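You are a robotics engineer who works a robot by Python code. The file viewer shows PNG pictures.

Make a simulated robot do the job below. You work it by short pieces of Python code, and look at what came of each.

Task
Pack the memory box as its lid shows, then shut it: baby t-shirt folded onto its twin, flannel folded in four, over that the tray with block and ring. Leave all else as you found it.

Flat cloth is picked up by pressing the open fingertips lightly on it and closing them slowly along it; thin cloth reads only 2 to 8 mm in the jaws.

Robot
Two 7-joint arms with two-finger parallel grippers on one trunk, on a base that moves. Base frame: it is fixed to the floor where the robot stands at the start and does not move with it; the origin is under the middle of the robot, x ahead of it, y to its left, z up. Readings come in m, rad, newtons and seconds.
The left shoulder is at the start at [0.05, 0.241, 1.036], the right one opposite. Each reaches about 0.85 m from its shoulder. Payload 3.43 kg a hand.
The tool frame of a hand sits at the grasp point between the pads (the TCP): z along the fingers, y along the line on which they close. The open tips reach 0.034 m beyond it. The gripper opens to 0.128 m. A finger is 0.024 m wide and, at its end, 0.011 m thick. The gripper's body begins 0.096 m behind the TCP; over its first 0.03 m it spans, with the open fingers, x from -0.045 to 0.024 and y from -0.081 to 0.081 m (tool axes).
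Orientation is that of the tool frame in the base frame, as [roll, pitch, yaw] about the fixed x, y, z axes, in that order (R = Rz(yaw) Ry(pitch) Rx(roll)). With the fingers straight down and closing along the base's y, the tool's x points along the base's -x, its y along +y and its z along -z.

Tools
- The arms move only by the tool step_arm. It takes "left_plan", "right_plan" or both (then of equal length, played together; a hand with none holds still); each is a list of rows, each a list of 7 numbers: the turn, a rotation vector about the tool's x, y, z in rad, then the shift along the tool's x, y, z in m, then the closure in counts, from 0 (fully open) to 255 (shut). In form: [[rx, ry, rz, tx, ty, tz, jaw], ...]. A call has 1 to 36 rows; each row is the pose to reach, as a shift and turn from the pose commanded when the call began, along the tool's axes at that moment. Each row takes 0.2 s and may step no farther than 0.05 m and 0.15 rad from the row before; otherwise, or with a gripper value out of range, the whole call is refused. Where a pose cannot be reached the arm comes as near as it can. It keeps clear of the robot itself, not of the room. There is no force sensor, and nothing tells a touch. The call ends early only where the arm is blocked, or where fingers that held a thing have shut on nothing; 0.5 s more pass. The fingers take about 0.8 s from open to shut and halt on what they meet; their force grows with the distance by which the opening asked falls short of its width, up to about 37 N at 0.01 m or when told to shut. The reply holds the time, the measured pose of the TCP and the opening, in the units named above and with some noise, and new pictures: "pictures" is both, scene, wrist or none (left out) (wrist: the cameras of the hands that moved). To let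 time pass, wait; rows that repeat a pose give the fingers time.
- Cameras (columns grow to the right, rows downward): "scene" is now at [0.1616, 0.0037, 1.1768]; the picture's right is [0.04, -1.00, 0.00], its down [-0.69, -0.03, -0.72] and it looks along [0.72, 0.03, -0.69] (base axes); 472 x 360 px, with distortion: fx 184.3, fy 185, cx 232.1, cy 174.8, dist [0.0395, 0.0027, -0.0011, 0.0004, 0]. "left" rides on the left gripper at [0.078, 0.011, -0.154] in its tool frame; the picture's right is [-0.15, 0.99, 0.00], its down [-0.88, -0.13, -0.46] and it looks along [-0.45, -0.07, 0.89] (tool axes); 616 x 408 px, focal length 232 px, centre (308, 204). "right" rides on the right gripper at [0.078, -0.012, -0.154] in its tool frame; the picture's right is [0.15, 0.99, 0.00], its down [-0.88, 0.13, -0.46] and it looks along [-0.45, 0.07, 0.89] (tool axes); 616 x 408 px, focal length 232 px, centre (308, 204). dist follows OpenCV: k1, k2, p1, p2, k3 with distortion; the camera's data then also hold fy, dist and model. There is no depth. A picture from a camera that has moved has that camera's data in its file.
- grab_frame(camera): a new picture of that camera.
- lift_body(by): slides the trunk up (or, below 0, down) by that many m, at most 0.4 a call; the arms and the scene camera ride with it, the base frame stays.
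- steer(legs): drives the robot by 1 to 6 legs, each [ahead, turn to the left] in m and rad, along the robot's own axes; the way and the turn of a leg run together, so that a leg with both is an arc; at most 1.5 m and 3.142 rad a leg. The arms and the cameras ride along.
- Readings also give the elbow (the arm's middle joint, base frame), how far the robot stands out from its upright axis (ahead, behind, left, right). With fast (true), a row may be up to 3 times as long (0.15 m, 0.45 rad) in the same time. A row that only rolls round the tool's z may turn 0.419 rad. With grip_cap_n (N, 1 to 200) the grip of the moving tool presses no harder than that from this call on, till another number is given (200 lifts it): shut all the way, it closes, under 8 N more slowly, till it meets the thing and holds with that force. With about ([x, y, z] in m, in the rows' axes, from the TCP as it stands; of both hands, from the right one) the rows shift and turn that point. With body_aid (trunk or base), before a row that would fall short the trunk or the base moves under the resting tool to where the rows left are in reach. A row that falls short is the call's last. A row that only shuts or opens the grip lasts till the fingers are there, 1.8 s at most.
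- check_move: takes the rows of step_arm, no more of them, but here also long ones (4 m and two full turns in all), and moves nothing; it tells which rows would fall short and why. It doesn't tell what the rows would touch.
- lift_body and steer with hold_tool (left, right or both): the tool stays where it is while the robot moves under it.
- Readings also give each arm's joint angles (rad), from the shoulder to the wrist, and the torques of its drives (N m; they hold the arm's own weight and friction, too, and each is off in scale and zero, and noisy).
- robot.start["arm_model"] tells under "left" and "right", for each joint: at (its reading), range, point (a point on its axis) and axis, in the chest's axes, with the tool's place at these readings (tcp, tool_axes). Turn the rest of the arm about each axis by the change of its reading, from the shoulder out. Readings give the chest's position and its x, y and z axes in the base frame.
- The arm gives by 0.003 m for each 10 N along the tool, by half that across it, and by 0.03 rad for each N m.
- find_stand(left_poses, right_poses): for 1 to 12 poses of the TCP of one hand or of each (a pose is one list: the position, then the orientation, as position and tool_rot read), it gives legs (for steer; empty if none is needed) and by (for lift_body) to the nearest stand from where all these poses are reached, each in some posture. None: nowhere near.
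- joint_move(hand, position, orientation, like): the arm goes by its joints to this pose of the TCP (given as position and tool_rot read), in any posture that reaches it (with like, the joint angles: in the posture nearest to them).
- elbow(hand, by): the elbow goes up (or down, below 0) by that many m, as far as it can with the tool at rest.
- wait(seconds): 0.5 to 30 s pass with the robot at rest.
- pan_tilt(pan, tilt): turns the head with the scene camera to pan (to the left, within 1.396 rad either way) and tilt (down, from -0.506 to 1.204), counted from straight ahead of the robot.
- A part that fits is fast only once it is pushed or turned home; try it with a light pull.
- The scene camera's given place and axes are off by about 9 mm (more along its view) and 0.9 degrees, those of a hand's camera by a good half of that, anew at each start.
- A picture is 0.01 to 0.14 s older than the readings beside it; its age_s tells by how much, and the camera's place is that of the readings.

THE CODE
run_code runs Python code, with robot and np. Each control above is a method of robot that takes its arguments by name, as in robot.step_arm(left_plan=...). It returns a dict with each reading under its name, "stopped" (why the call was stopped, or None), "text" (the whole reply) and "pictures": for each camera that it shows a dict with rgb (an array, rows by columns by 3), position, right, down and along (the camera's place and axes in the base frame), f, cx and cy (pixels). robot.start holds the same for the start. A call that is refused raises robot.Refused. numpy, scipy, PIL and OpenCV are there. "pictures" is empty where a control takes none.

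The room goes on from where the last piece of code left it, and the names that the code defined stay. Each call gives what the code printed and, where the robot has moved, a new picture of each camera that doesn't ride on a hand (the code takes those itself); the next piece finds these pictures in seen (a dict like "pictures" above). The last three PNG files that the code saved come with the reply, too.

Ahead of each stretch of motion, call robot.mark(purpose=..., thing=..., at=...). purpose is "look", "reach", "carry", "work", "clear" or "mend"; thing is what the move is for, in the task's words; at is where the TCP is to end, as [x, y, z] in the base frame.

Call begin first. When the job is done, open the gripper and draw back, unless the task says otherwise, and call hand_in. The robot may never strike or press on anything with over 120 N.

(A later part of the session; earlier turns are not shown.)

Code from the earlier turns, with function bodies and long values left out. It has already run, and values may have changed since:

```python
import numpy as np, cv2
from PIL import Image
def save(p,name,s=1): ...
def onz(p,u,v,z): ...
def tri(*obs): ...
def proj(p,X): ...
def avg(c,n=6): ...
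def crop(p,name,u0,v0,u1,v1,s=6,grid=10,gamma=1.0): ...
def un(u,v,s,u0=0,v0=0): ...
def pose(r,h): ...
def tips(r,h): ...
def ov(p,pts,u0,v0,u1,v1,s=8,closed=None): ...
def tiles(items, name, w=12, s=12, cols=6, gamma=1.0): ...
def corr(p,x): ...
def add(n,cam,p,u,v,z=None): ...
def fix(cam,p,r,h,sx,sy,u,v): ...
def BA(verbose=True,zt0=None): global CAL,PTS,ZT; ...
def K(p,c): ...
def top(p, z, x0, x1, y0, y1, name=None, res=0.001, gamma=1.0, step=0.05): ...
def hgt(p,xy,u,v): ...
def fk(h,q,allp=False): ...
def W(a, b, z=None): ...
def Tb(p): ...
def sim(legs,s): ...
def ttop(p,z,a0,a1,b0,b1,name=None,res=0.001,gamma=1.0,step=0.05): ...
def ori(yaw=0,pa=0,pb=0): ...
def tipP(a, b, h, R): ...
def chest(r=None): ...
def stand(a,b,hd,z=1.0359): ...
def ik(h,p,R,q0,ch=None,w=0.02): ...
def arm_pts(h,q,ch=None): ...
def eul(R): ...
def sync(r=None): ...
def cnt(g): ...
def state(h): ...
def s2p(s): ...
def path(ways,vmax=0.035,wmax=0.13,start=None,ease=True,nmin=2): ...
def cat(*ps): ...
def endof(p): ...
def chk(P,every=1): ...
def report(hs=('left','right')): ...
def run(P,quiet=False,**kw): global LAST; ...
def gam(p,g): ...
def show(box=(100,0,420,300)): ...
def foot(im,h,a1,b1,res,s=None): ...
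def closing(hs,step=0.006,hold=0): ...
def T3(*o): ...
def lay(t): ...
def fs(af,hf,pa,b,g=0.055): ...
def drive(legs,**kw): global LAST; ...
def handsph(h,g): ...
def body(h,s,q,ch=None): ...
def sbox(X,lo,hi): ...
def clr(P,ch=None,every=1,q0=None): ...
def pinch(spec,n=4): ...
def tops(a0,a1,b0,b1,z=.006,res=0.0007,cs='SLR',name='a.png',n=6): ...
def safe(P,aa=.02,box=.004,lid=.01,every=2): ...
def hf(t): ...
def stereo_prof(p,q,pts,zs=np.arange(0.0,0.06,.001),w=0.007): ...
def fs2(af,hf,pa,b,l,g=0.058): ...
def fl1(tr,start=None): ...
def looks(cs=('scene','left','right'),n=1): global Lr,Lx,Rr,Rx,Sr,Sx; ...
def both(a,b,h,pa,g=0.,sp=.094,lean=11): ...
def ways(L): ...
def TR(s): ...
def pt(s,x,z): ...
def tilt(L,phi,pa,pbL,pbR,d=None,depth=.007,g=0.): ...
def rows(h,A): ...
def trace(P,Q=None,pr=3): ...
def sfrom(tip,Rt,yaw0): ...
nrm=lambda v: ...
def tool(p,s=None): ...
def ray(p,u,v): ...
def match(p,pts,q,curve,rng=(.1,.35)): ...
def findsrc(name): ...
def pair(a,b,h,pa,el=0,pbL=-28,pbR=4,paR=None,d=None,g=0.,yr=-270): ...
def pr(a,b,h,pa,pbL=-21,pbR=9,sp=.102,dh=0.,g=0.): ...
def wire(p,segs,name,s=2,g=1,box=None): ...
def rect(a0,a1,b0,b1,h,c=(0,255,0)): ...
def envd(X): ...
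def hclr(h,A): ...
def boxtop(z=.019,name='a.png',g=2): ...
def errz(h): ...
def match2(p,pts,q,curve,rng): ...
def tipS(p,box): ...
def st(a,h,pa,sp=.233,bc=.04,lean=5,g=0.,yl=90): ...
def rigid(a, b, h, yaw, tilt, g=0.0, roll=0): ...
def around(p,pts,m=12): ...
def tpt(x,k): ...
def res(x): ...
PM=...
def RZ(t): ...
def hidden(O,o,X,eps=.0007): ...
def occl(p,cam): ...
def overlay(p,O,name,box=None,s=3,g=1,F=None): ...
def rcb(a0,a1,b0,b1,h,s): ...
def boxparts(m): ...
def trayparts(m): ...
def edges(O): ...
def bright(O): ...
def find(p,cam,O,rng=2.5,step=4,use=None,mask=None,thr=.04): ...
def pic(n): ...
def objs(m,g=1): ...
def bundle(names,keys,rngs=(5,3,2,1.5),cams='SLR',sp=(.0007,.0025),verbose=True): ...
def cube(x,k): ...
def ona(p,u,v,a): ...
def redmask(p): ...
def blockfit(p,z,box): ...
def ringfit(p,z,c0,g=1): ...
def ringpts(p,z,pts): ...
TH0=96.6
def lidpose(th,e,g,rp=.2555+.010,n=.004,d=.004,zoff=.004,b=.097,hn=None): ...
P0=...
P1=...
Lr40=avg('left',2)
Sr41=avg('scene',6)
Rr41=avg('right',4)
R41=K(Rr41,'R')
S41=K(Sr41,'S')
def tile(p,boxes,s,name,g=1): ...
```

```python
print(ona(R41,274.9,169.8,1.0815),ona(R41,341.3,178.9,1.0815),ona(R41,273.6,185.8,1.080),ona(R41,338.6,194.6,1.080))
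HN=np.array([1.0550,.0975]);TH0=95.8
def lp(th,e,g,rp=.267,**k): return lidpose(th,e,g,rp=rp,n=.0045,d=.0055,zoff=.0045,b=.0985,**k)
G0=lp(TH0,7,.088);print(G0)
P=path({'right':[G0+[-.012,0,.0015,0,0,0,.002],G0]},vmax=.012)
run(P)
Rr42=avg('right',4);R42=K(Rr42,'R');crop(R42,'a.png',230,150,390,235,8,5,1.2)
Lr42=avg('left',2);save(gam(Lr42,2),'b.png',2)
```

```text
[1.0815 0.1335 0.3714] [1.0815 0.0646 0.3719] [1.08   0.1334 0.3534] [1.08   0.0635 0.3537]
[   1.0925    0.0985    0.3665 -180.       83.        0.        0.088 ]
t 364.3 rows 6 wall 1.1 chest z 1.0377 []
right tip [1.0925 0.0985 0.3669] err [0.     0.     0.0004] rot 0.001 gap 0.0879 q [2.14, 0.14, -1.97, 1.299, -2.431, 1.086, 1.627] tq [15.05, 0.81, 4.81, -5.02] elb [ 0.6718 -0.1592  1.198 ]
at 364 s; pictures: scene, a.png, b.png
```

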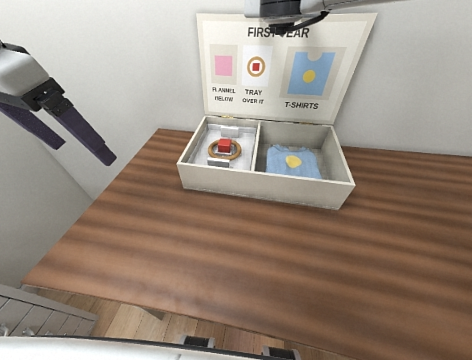

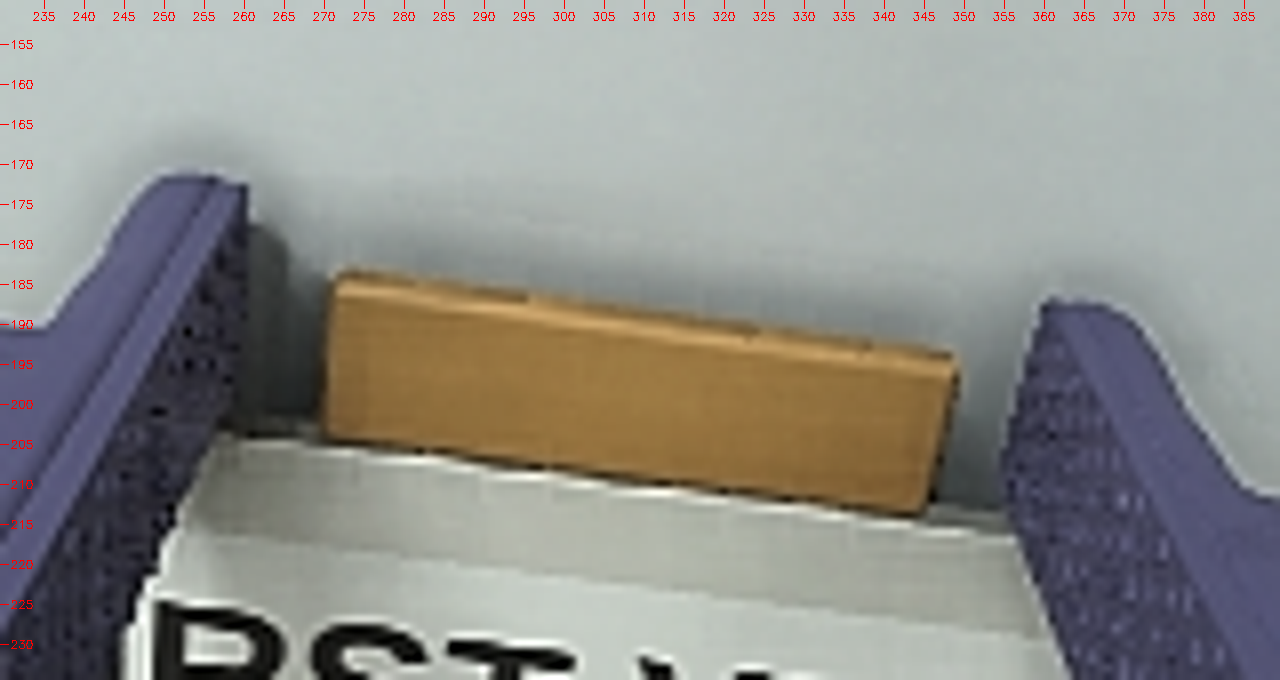

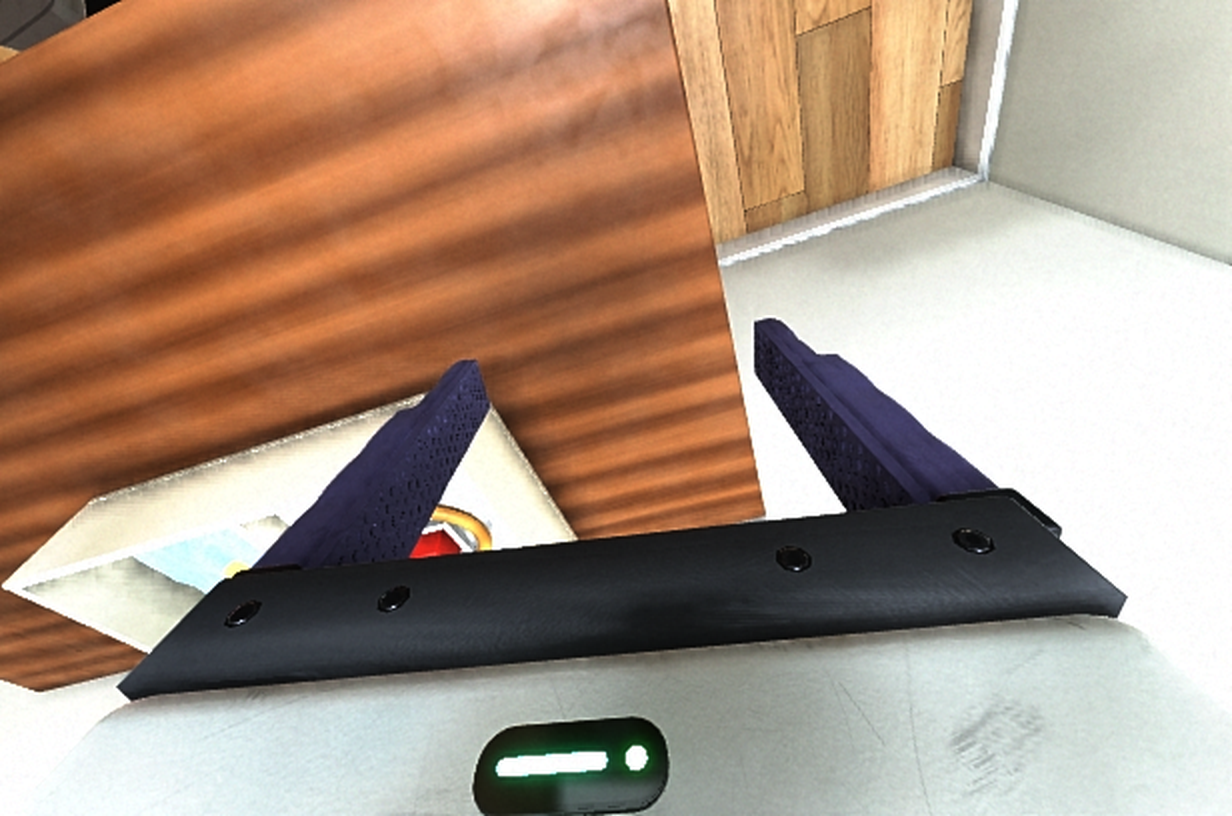

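```python
print(T3((R41,274.9,169.8),(R42,271,186)),T3((R41,341.3,178.9),(R42,349.5,196.3)))
def onb(p,u,v,b):
    o,d=ray(p,u,v);o=Tb(o);d=Tb(d);x=o+d*(b-o[1])/d[1];x[2]-=ZT;return x
for a in(1.086,1.09,1.094):
    l,r_=ona(R42,260.5,172.5,a),ona(R42,360,186.8,a);print(a,l,r_,l[1]-r_[1],ona(R42,259,199,a-.003),ona(R42,355,208,a-.003))
for a in(1.078,1.081,1.084):
    l,r_=ona(R42,271,186,a),ona(R42,349.5,196.3,a);print(a,l,r_,l[1]-r_[1],ona(R42,269.7,204,a-.002))
```

```text
(array([1.0923, 0.1345, 0.366 ]), array([0.0001, 0.0001])) (array([1.087 , 0.0631, 0.3694]), array([0.0004, 0.0004]))
1.086 [1.086  0.1433 0.3813] [1.086  0.0565 0.3811] 0.08684931457455061 [1.083  0.1432 0.3564] [1.083  0.0559 0.3605]
1.09 [1.09   0.144  0.3793] [1.09   0.0552 0.3791] 0.08879399359458788 [1.087  0.1438 0.3537] [1.087  0.0546 0.3579]
1.094 [1.094  0.1446 0.3772] [1.094  0.0539 0.377 ] 0.09073867261462515 [1.091  0.1445 0.351 ] [1.091  0.0533 0.3554]
1.078 [1.078  0.1328 0.3743] [1.078  0.0654 0.3748] 0.06740349157720726 [1.076  0.1326 0.3573]
1.081 [1.081  0.1331 0.3726] [1.081  0.0645 0.3731] 0.0685885044565201 [1.079  0.1329 0.3552]
1.084 [1.084  0.1335 0.3708] [1.084  0.0637 0.3713] 0.06977351733583301 [1.082  0.1332 0.3532]
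at 364 s; pictures: none, as the robot has not moved
```

```python
HN=np.array([1.0550,.0970]);TH0=96.2
def lp(th,e,g,rp=.267,**k): return lidpose(th,e,g,rp=rp,n=.0045,d=.0055,zoff=.0045,b=.098,**k)
G0=lp(TH0,7,.08);print(G0)
run({'right':np.array([G0,np.r_[G0[:6],.074],np.r_[G0[:6],0]])},grip_cap_n=18)
Rr43=avg('right',2);crop(K(Rr43,'R'),'a.png',230,150,390,235,8,5,1.2)
```

```text
[   1.0943    0.098     0.3657 -180.       83.        0.        0.08  ]
t 365.7 rows 3 wall 1.2 chest z 1.0377 []
right tip [1.094  0.0977 0.3656] err [-0.0004 -0.0002 -0.0002] rot 0.003 gap 0.0699 q [2.136, 0.141, -1.972, 1.297, -2.435, 1.082, 1.627] tq [15.56, 1.31, 4.77, -4.83] elb [ 0.6729 -0.16    1.197 ]
at 366 s; pictures: scene, a.png
```

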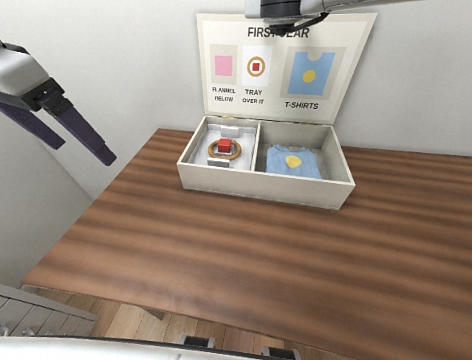

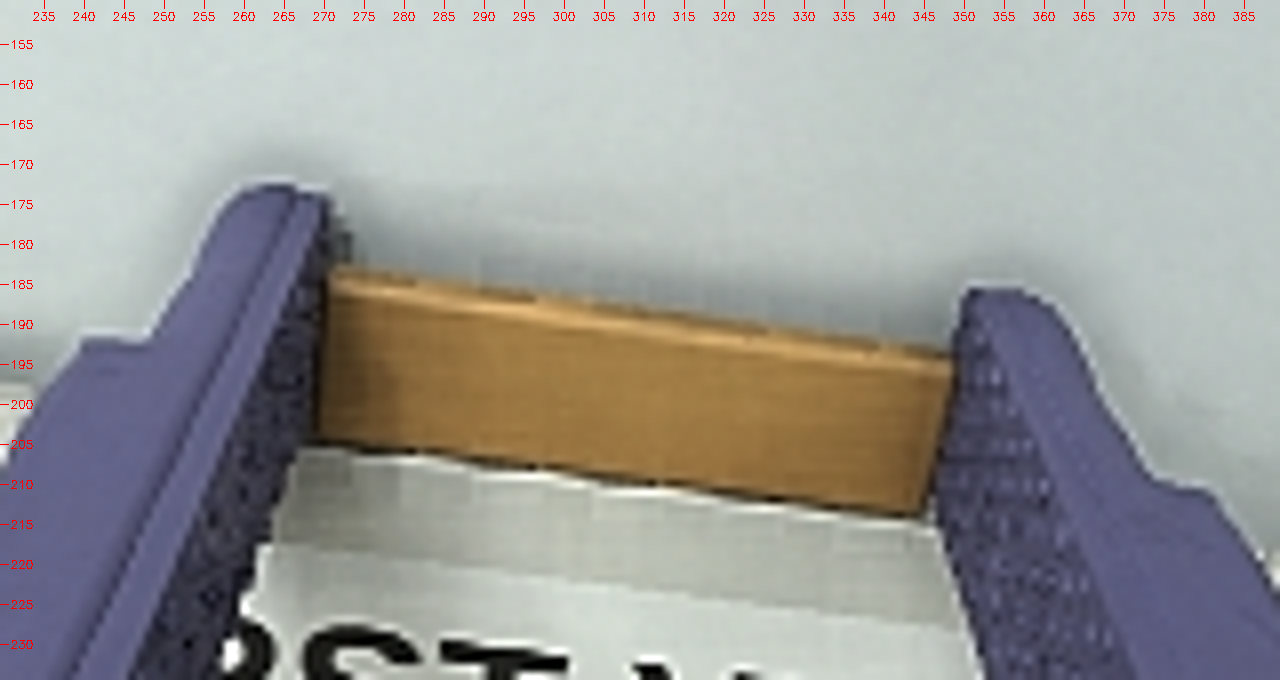

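```python
def ee(t): return np.interp(t,[0,30,60,TH0],[40,37,25,7])
def swing(ts,**k): return {'right':np.array([lp(t,ee(t),0,**k) for t in ts])}
robot.mark(purpose='work',thing='lid of the memory box',at=[float(x) for x in s2p(lp(0,40,0))[0]])
run(swing([95.4,93.8,91.8,90]))
Rr44=avg('right',2);crop(K(Rr44,'R'),'a.png',230,150,390,235,8,5,1.2)
```

```text
t 367.0 rows 4 wall 2.0 chest z 1.0377 []
right tip [1.0651 0.0976 0.367 ] err [-0.0007 -0.0004 -0.0006] rot 0.005 gap 0.0699 q [2.182, 0.176, -1.936, 1.4, -2.363, 1.152, 1.604] tq [15.78, 0.95, 5.45, -5.36] elb [ 0.6651 -0.171   1.209 ]
at 367 s; pictures: scene, a.png
```

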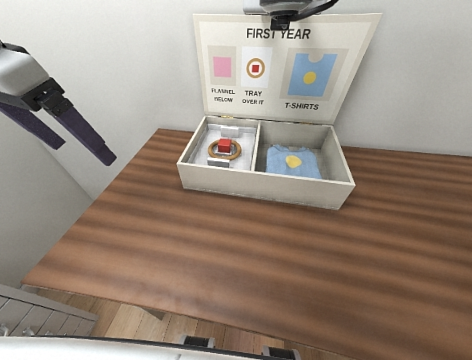

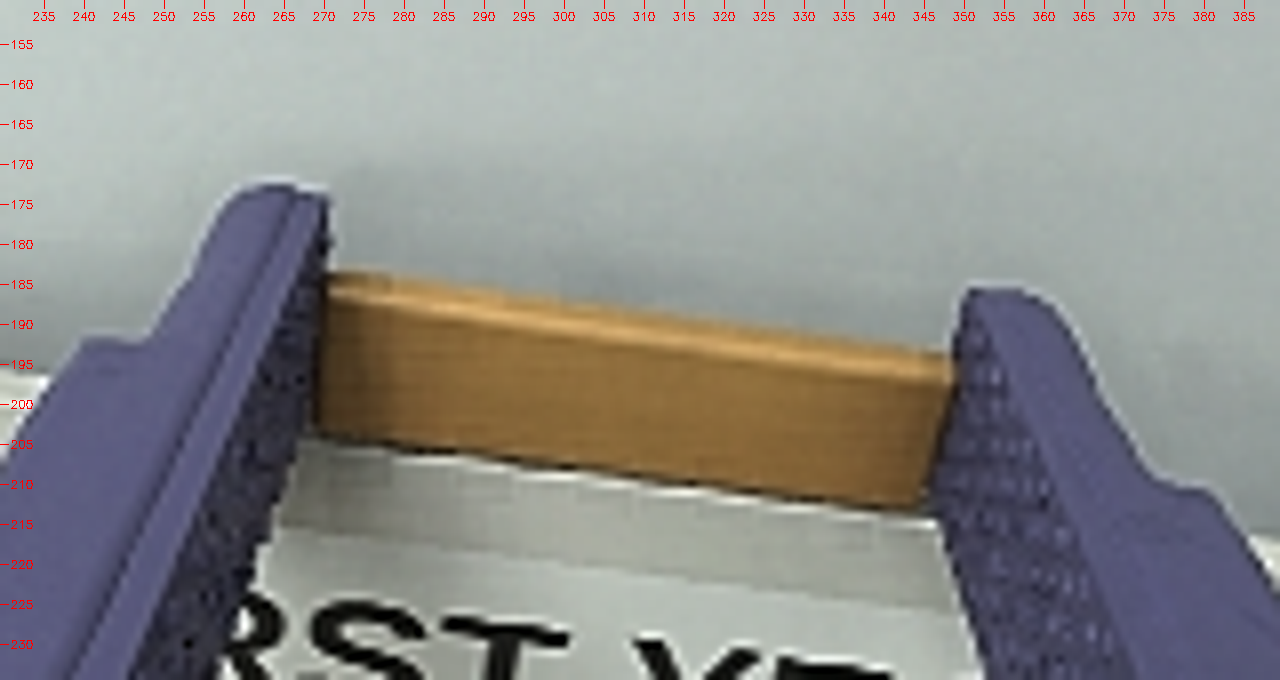

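```python
run(swing([88,84.5,80.5,76.5,72.5,68.5,65,63]))
Rr45=avg('right',2);crop(K(Rr45,'R'),'a.png',230,150,390,235,8,5,1.2)
```

```text
t 369.0 rows 8 wall 3.3 chest z 1.0376 []
right tip [0.9441 0.0974 0.3392] err [-0.0005 -0.0007  0.0003] rot 0.005 gap 0.0699 q [2.325, 0.257, -1.812, 1.721, -2.026, 1.386, 1.606] tq [12.68, 0.33, 5.27, -4.37] elb [ 0.6357 -0.1972  1.243 ]
at 369 s; pictures: scene, a.png
```

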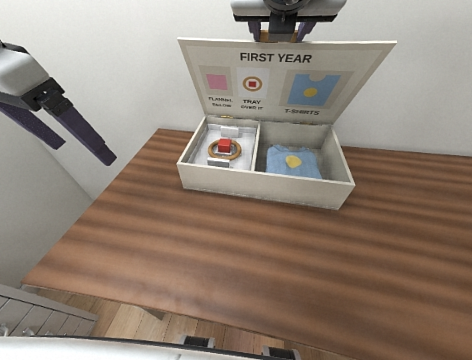

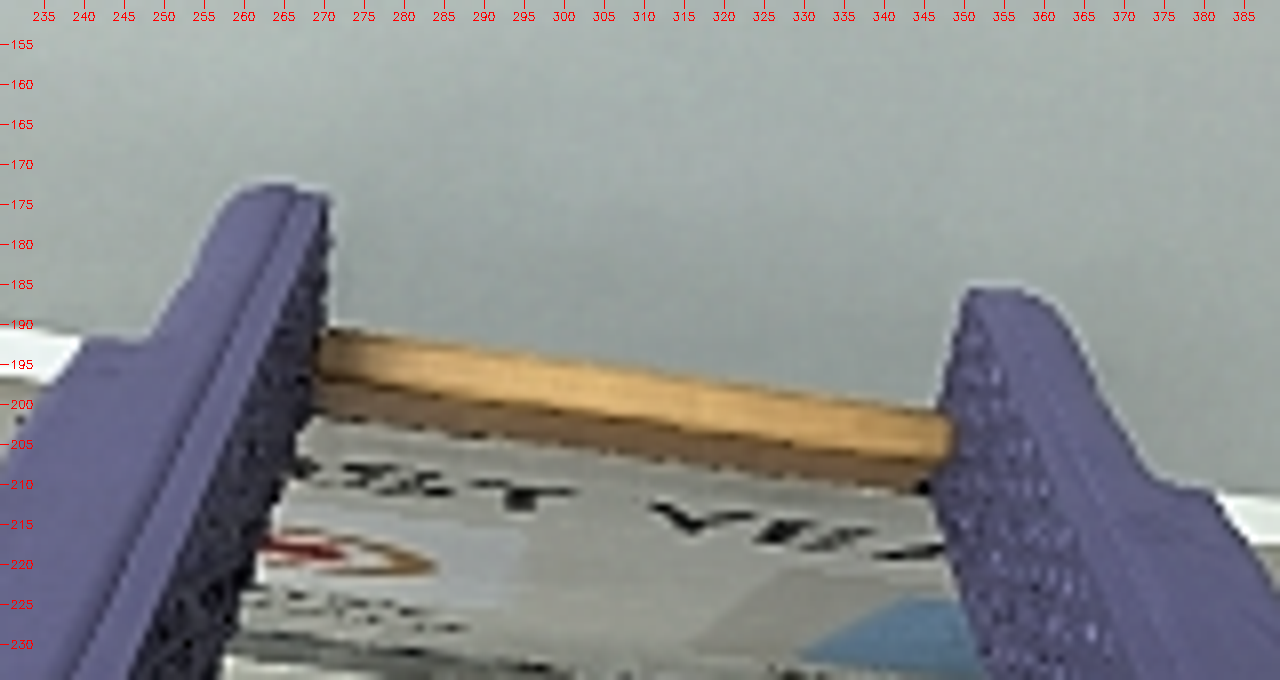

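```python
def intool(p,l,r_,w=.0699):
    s=state('right');R=TR(s);(o,d1),(_,d2)=ray(p,*l),ray(p,*r_);o=R.T@(Tb(o)-[0,0,ZT]-s[:3]);d1=R.T@Tb(d1);d2=R.T@Tb(d2)
    # same tool z for both, w apart
    k=w/abs(d2[1]/d2[2]-d1[1]/d1[2]);return (o+(d1/d1[2]+d2/d2[2])/2*k).round(4)
R45=K(Rr45,'R')
print('tip top',intool(R45,(270.4,174),(350.4,185.7)),'tab end upper',intool(R45,(270,190.3),(348.6,201.3)),'tab end lower',intool(R45,(268.8,196.3),(348.3,207)),'tab base lower',intool(R45,(269,201),(345.3,210.7)))
Sr45=avg('scene',6);crop(K(Sr45,'S'),'b.png',240,15,325,60,13,5,.8)
```

```text
tip top [ 0.0127 -0.001  -0.0088] tab end upper [-0.0012  0.0002 -0.0115] tab end lower [-0.0049  0.0001 -0.0157] tab base lower [-0.0122 -0.0001 -0.0095]
at 369 s; pictures: b.png
```

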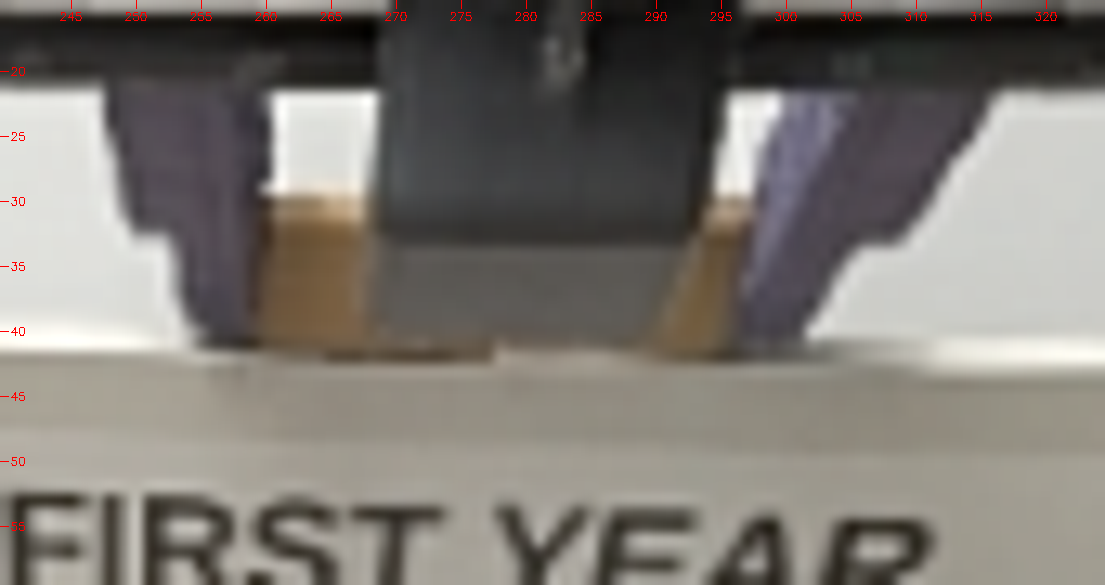

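```python
run(swing([61,57.5,53,48,43,38,33,28,23.5,19.5,16.5,15]))
Rr46=avg('right',2);R46=K(Rr46,'R');crop(R46,'a.png',230,150,390,235,8,5,1.5)
Sr46=avg('scene',3);Lr46=avg('left',2);crop(K(Sr46,'S'),'b.png',150,60,390,230,5,0,.9)
```

```text
t 371.9 rows 12 wall 4.6 chest z 1.0368 []
right tip [0.8052 0.097  0.1696] err [-0.0003 -0.0011 -0.001 ] rot 0.003 gap 0.0699 q [2.234, 0.197, -1.806, 2.152, -1.894, 1.527, 2.049] tq [10.79, 1.44, 6.17, -4.32] elb [ 0.6548 -0.1781  1.223 ]
at 372 s; pictures: scene, a.png, b.png
```

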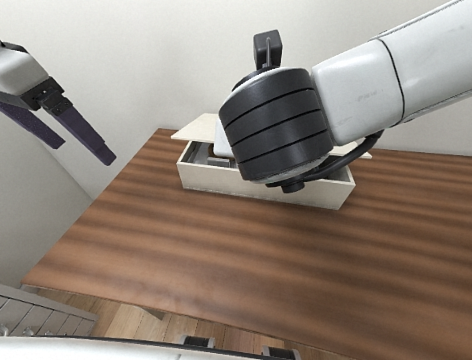

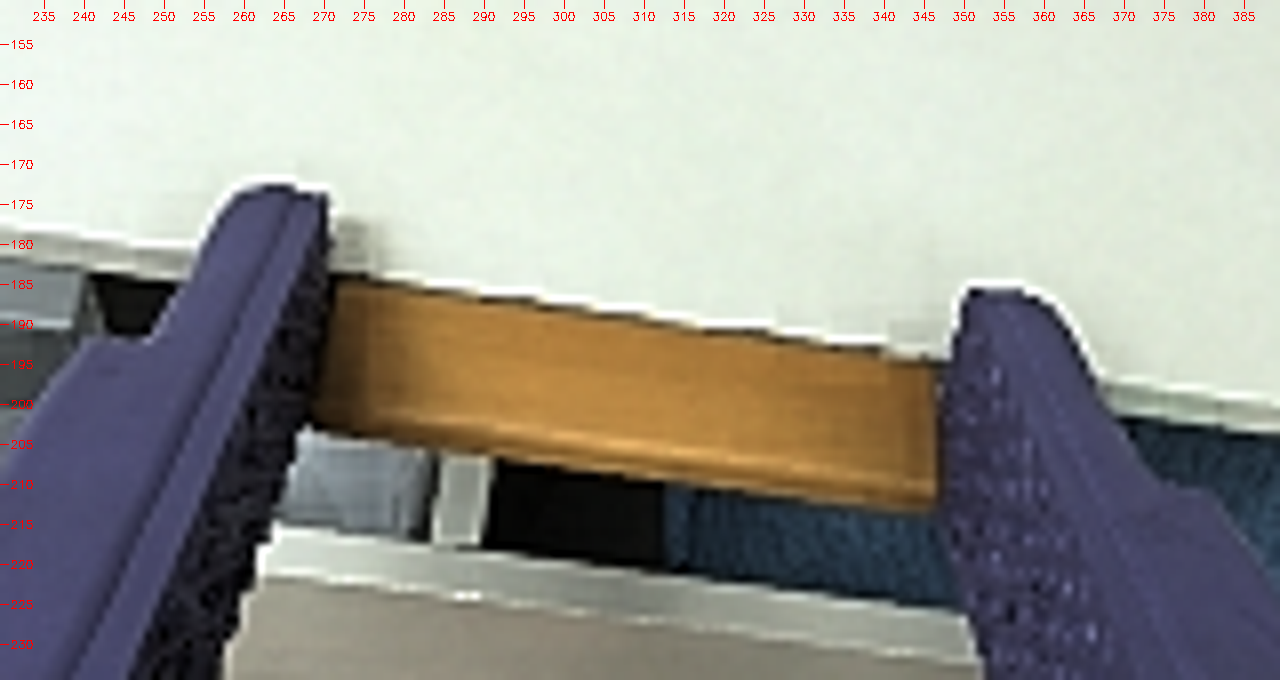

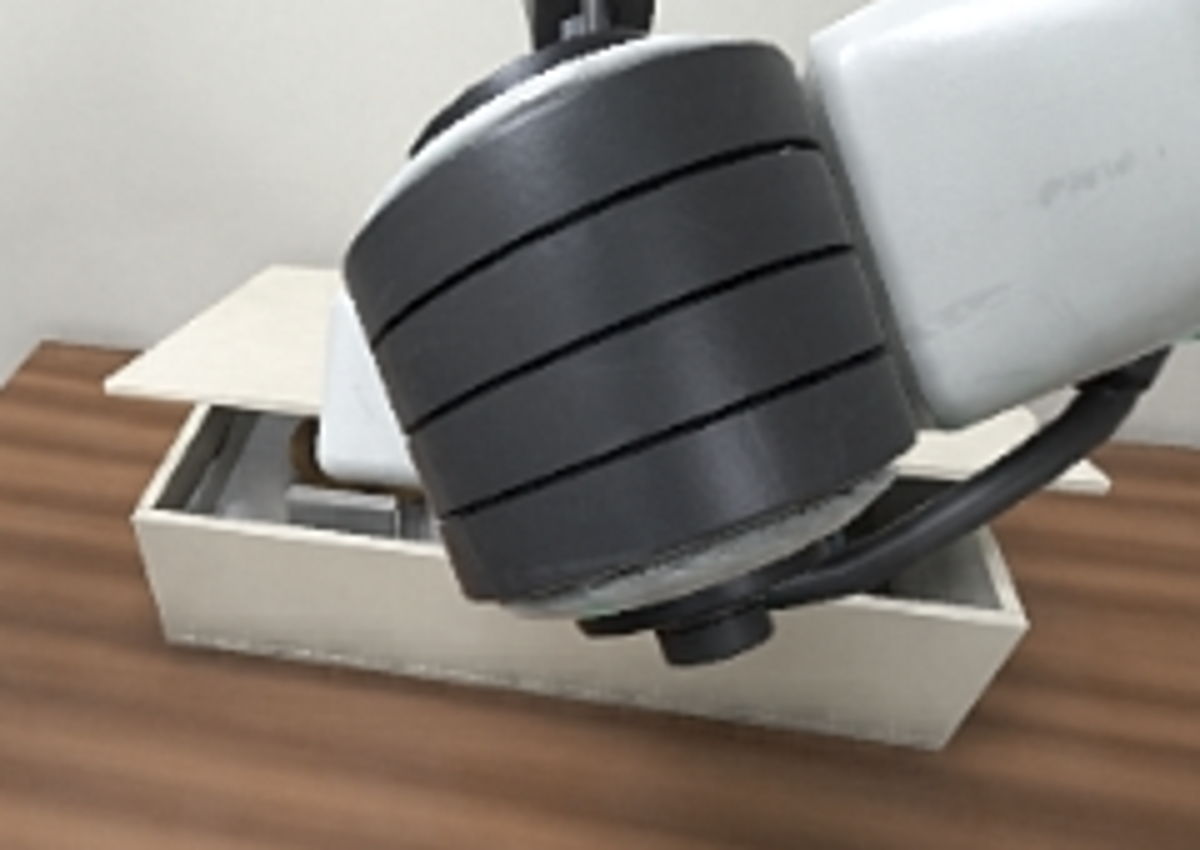

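```python
run({'right':np.array([lp(t,38.5,0) for t in(13.5,10.5,7.5,5,3,1.5,.5,0)])})
Rr47=avg('right',2);R47=K(Rr47,'R');crop(R47,'a.png',60,120,560,270,3,10,1.5)
Sr47=avg('scene',3);crop(K(Sr47,'S'),'b.png',165,100,235,200,9,0,1.2)
```

```text
t 373.8 rows 8 wall 3.1 chest z 1.0381 []
right tip [0.7944 0.097  0.1009] err [-0.0008 -0.0011 -0.0008] rot 0.003 gap 0.0699 q [2.122, 0.106, -1.93, 2.213, -2.049, 1.532, 2.243] tq [10.92, 1.27, 5.73, -3.8] elb [ 0.6747 -0.1488  1.195 ]
at 374 s; pictures: scene, a.png, b.png
```

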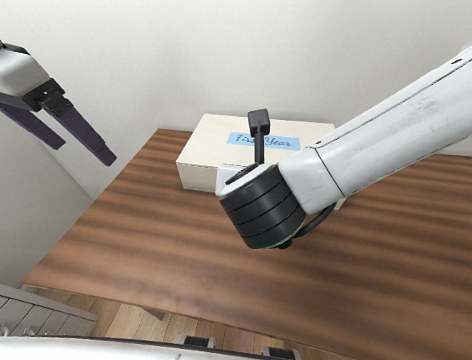

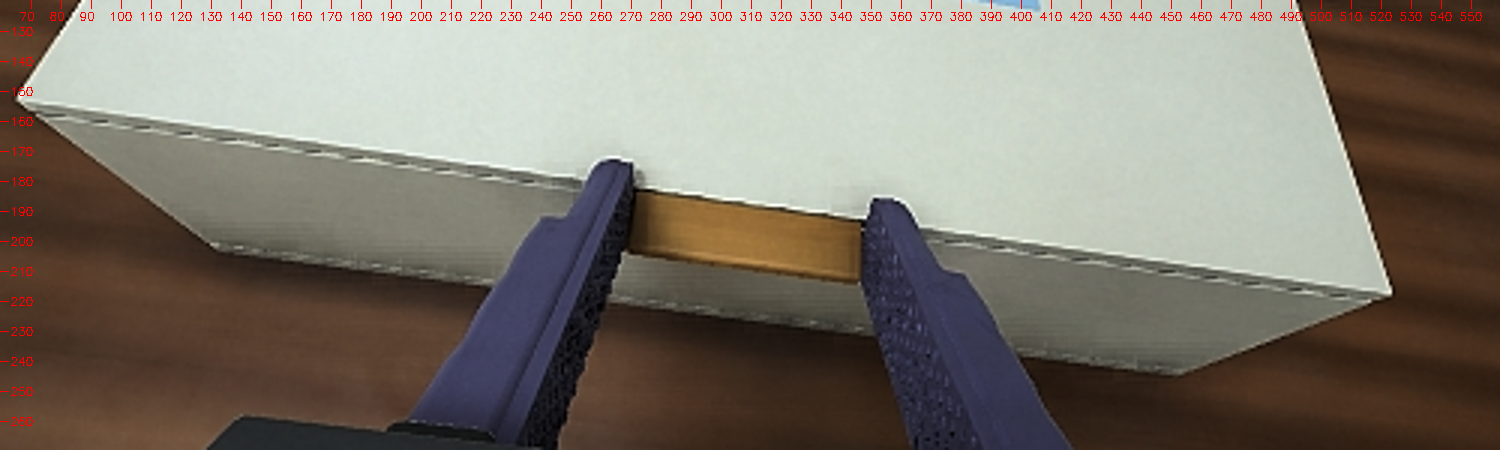

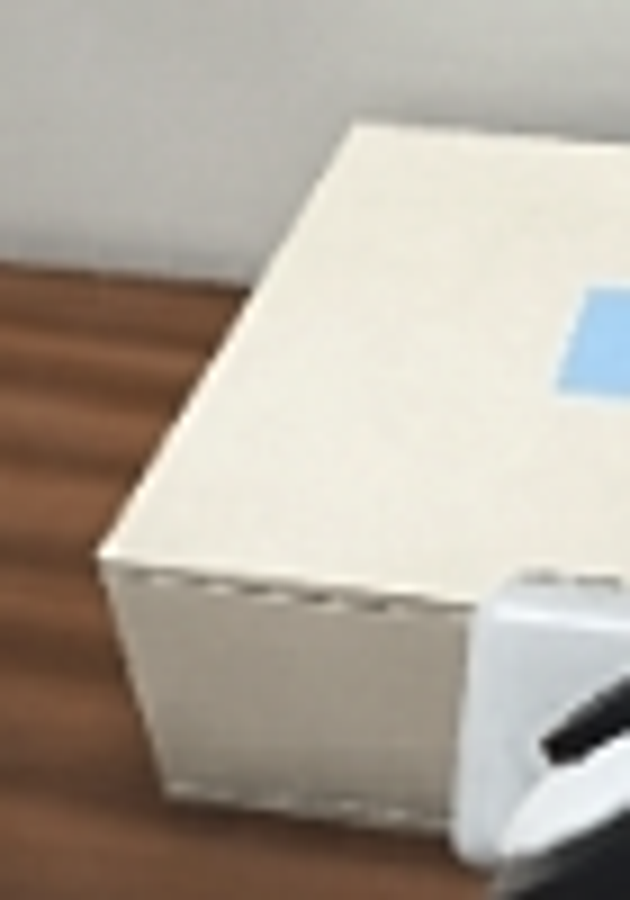

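```python
run({'right':np.array([lp(t,38.5,0) for t in(-.4,-.75,-.9)])})
Rr48=avg('right',2);R48=K(Rr48,'R');crop(R48,'a.png',60,120,560,270,3,10,1.5)
```

```text
t 374.5 rows 3 wall 1.2 chest z 1.0383 []
right tip [0.7944 0.097  0.1009] err [-0.0008 -0.0011  0.0033] rot 0.006 gap 0.0699 q [2.119, 0.106, -1.932, 2.213, -2.053, 1.536, 2.244] tq [7.28, -0.92, 3.83, -1.87] elb [ 0.6747 -0.1488  1.194 ]
at 375 s; pictures: scene, a.png
```

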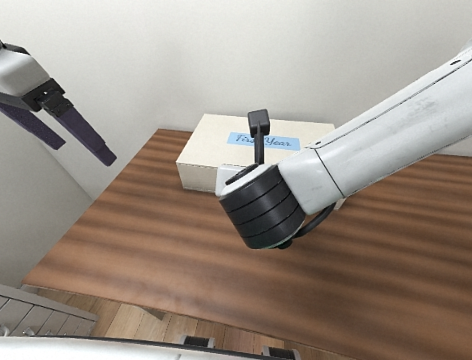

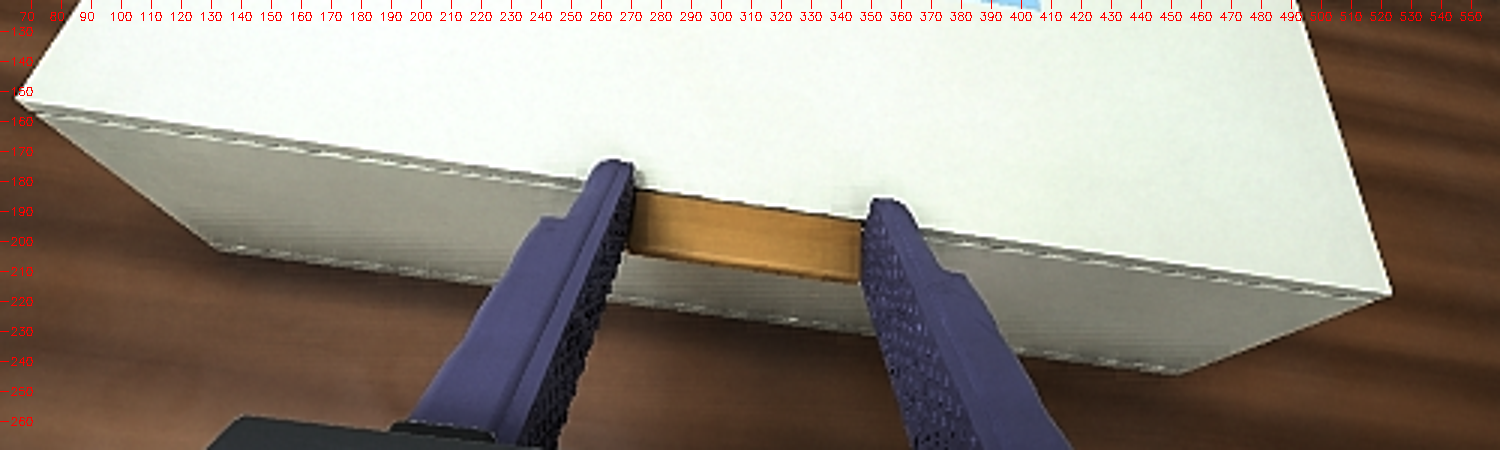

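```python
s0=lp(-.1,38.5,.092)
P=cat({'right':np.array([np.r_[s0[:6],0],s0])},path({'right':[(.783,.098,.115,-180,49,0,.095),(.773,.085,.145,-180,43,0,.095),(.745,-.04,.175,-180,33,0,.095),(.72,-.20,.18,-180,25,0,.095)]},start={'right':s0},vmax=.035))
trace(P)
if chk(P).startswith('every'):
    robot.mark(purpose='clear',thing='lid of the memory box',at=[float(x) for x in s2p(P['right'][-1])[0]])
    run(P,grip_cap_n=200)
    Sr49=avg('scene',8);Rr49=avg('right',3);Lr49=avg('left',3);S49=K(Sr49,'S')
    def lidrect(h,c): return rect(.7967,1.052,-.113,.307,h,c)
    crop(S49,'a.png',160,95,370,220,6,10,1.2);save(Rr49,'b.png',2);save(gam(Lr49,2),'c.png',2)
```

```text
0 {'right': ([2.12, 0.11, -1.93, 2.21, -2.05, 1.53, 2.24], np.float64(0.0))}
3 {'right': ([2.18, 0.19, -1.8, 2.2, -1.84, 1.52, 2.1], np.float64(0.0))}
6 {'right': ([2.26, 0.57, -1.69, 2.31, -1.57, 1.52, 1.81], np.float64(0.0))}
9 {'right': ([2.31, 0.98, -1.66, 2.41, -1.43, 1.58, 1.49], np.float64(0.0))}
12 {'right': ([2.35, 1.34, -1.66, 2.39, -1.36, 1.71, 1.14], np.float64(0.0))}
every row is in reach
t 378.2 rows 14 wall 5.6 chest z 1.0376 []
right tip [ 0.7195 -0.2005  0.1795] err [-0.0005 -0.0005 -0.0005] rot 0.002 gap 0.095 q [2.311, 1.389, -1.611, 2.384, -1.36, 1.738, 1.08] tq [5.02, -6.45, 3.9, -3.96] elb [ 0.4871 -0.4526  1.088 ]
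at 378 s; pictures: scene, a.png, b.png, c.png
```

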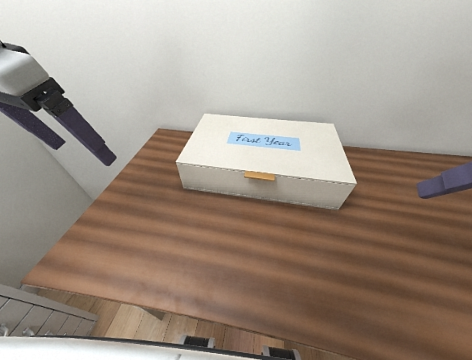

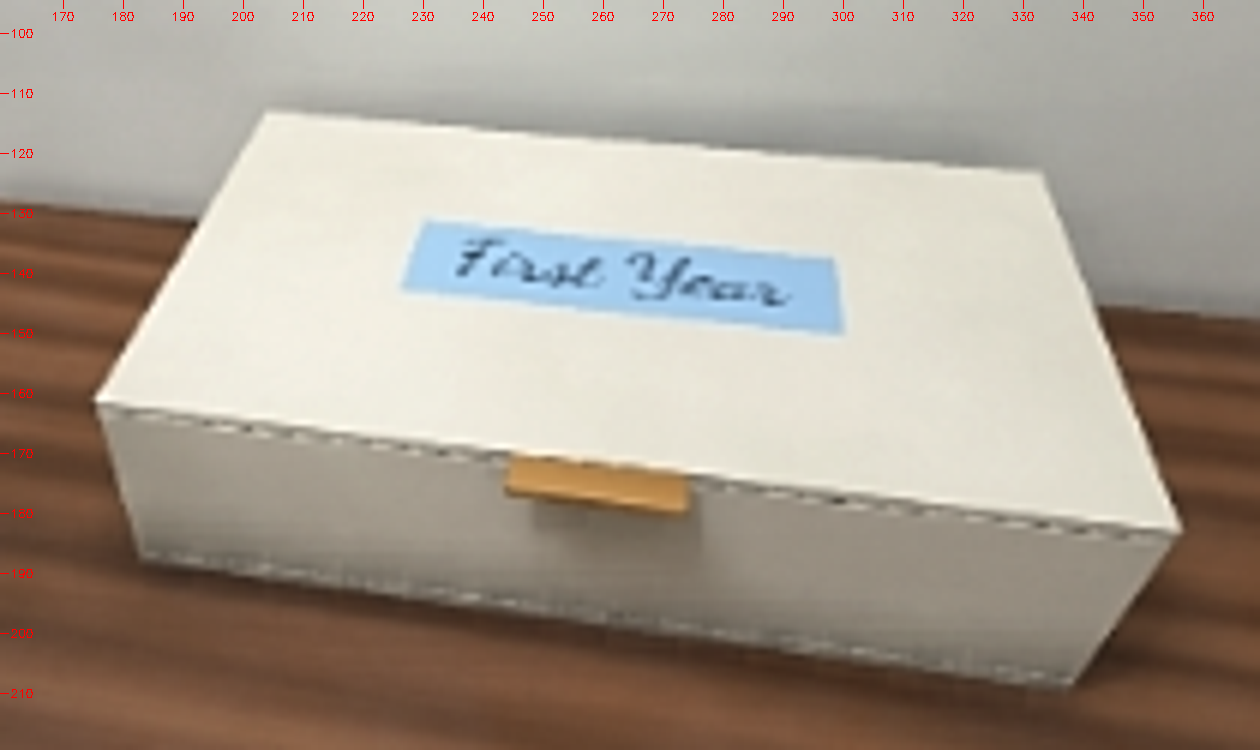

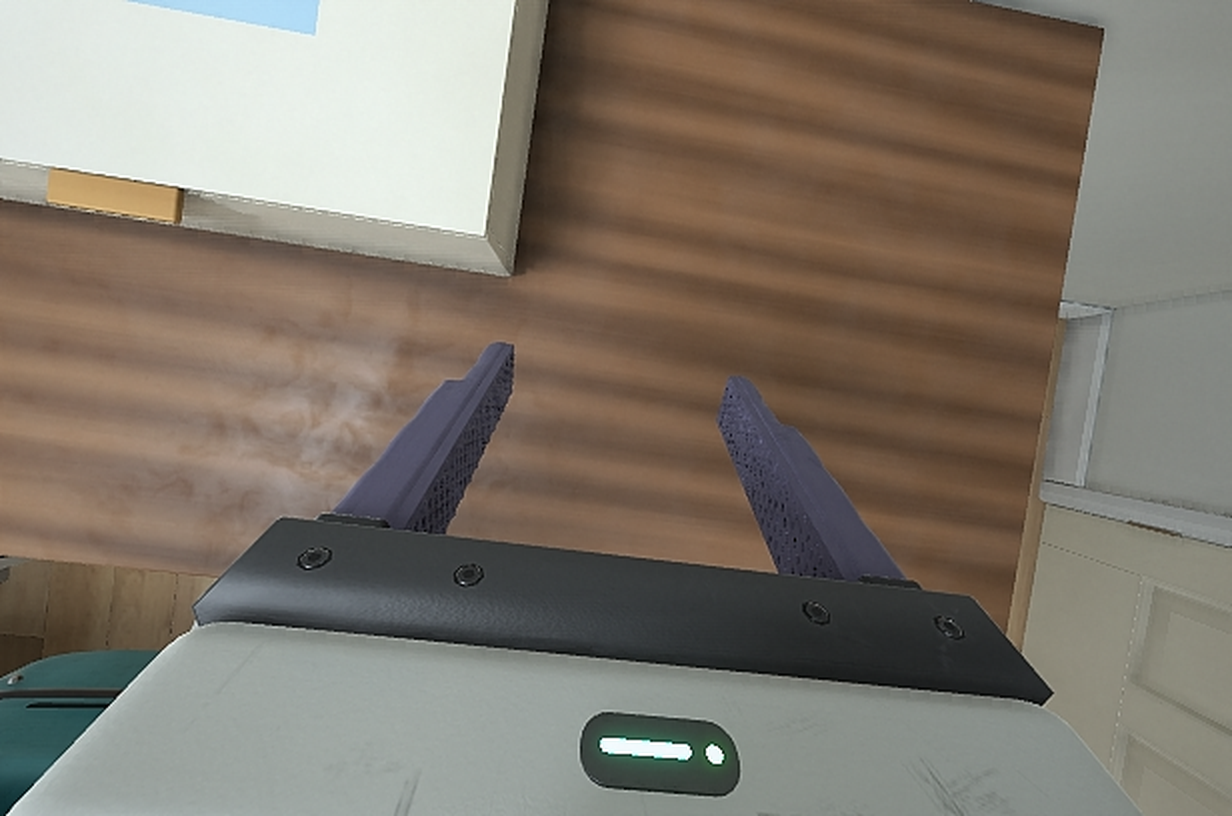

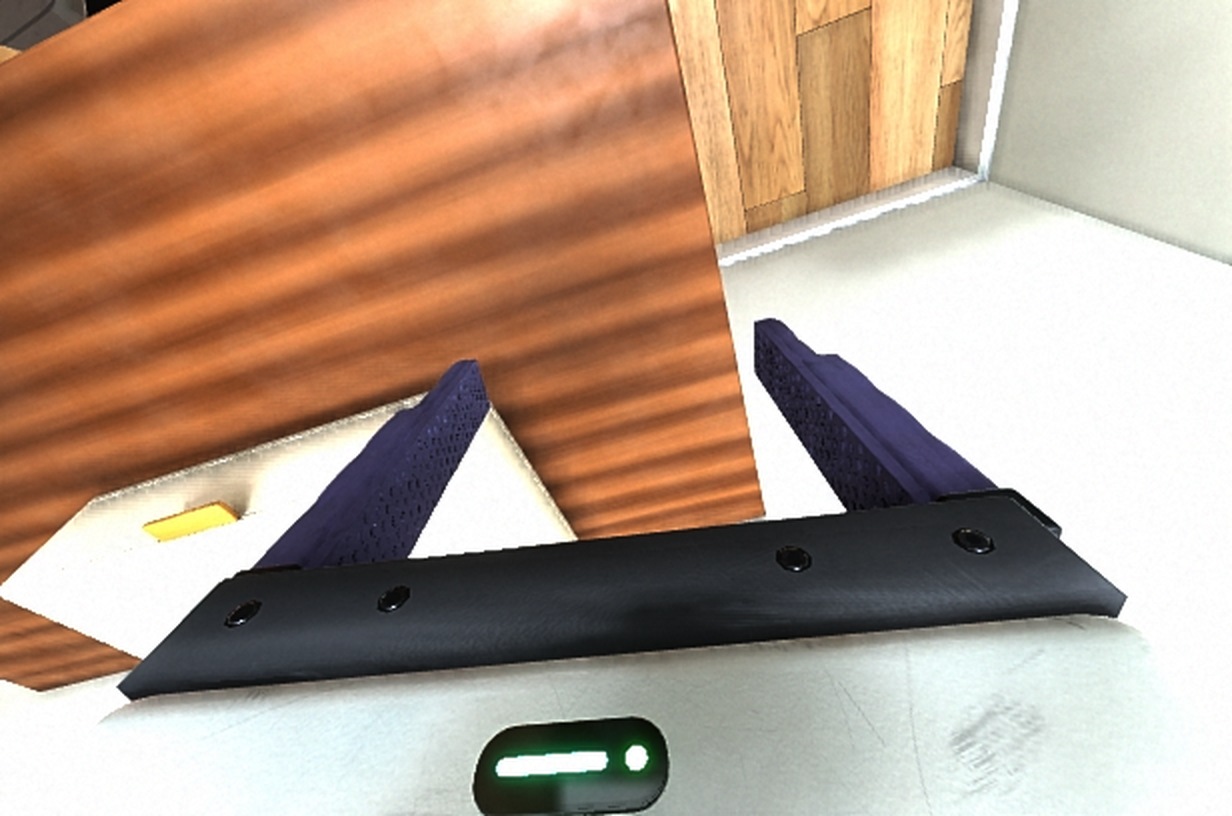

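```python
for nm,u,v,a in(('front left',175,161,.7967),('front right',356.6,182.8,.7967),('back left',203.7,112.8,1.052),('back right',333.3,123,1.052)): print(nm,ona(S49,u,v,a))
R49=K(Rr49,'R');print(T3((S49,356.6,182.8),(R49,243.3,117.8)))
d=np.abs(Sr49['rgb'].astype(float)-Sr41['rgb']).mean(2);print('change at the foot of the box',d[183:215,175:345].mean())
```

```text
front left [0.7967 0.3065 0.1064]
front right [ 0.7967 -0.1114  0.1066]
back left [1.052  0.3075 0.1061]
back right [ 1.052  -0.1121  0.1066]
(array([ 0.7972, -0.1131,  0.1048]), array([0.0012, 0.0012]))
change at the foot of the box 5.651838235294117
at 378 s; pictures: none, as the robot has not moved
```

Request:
hand_in()

```text
Handed in.
```

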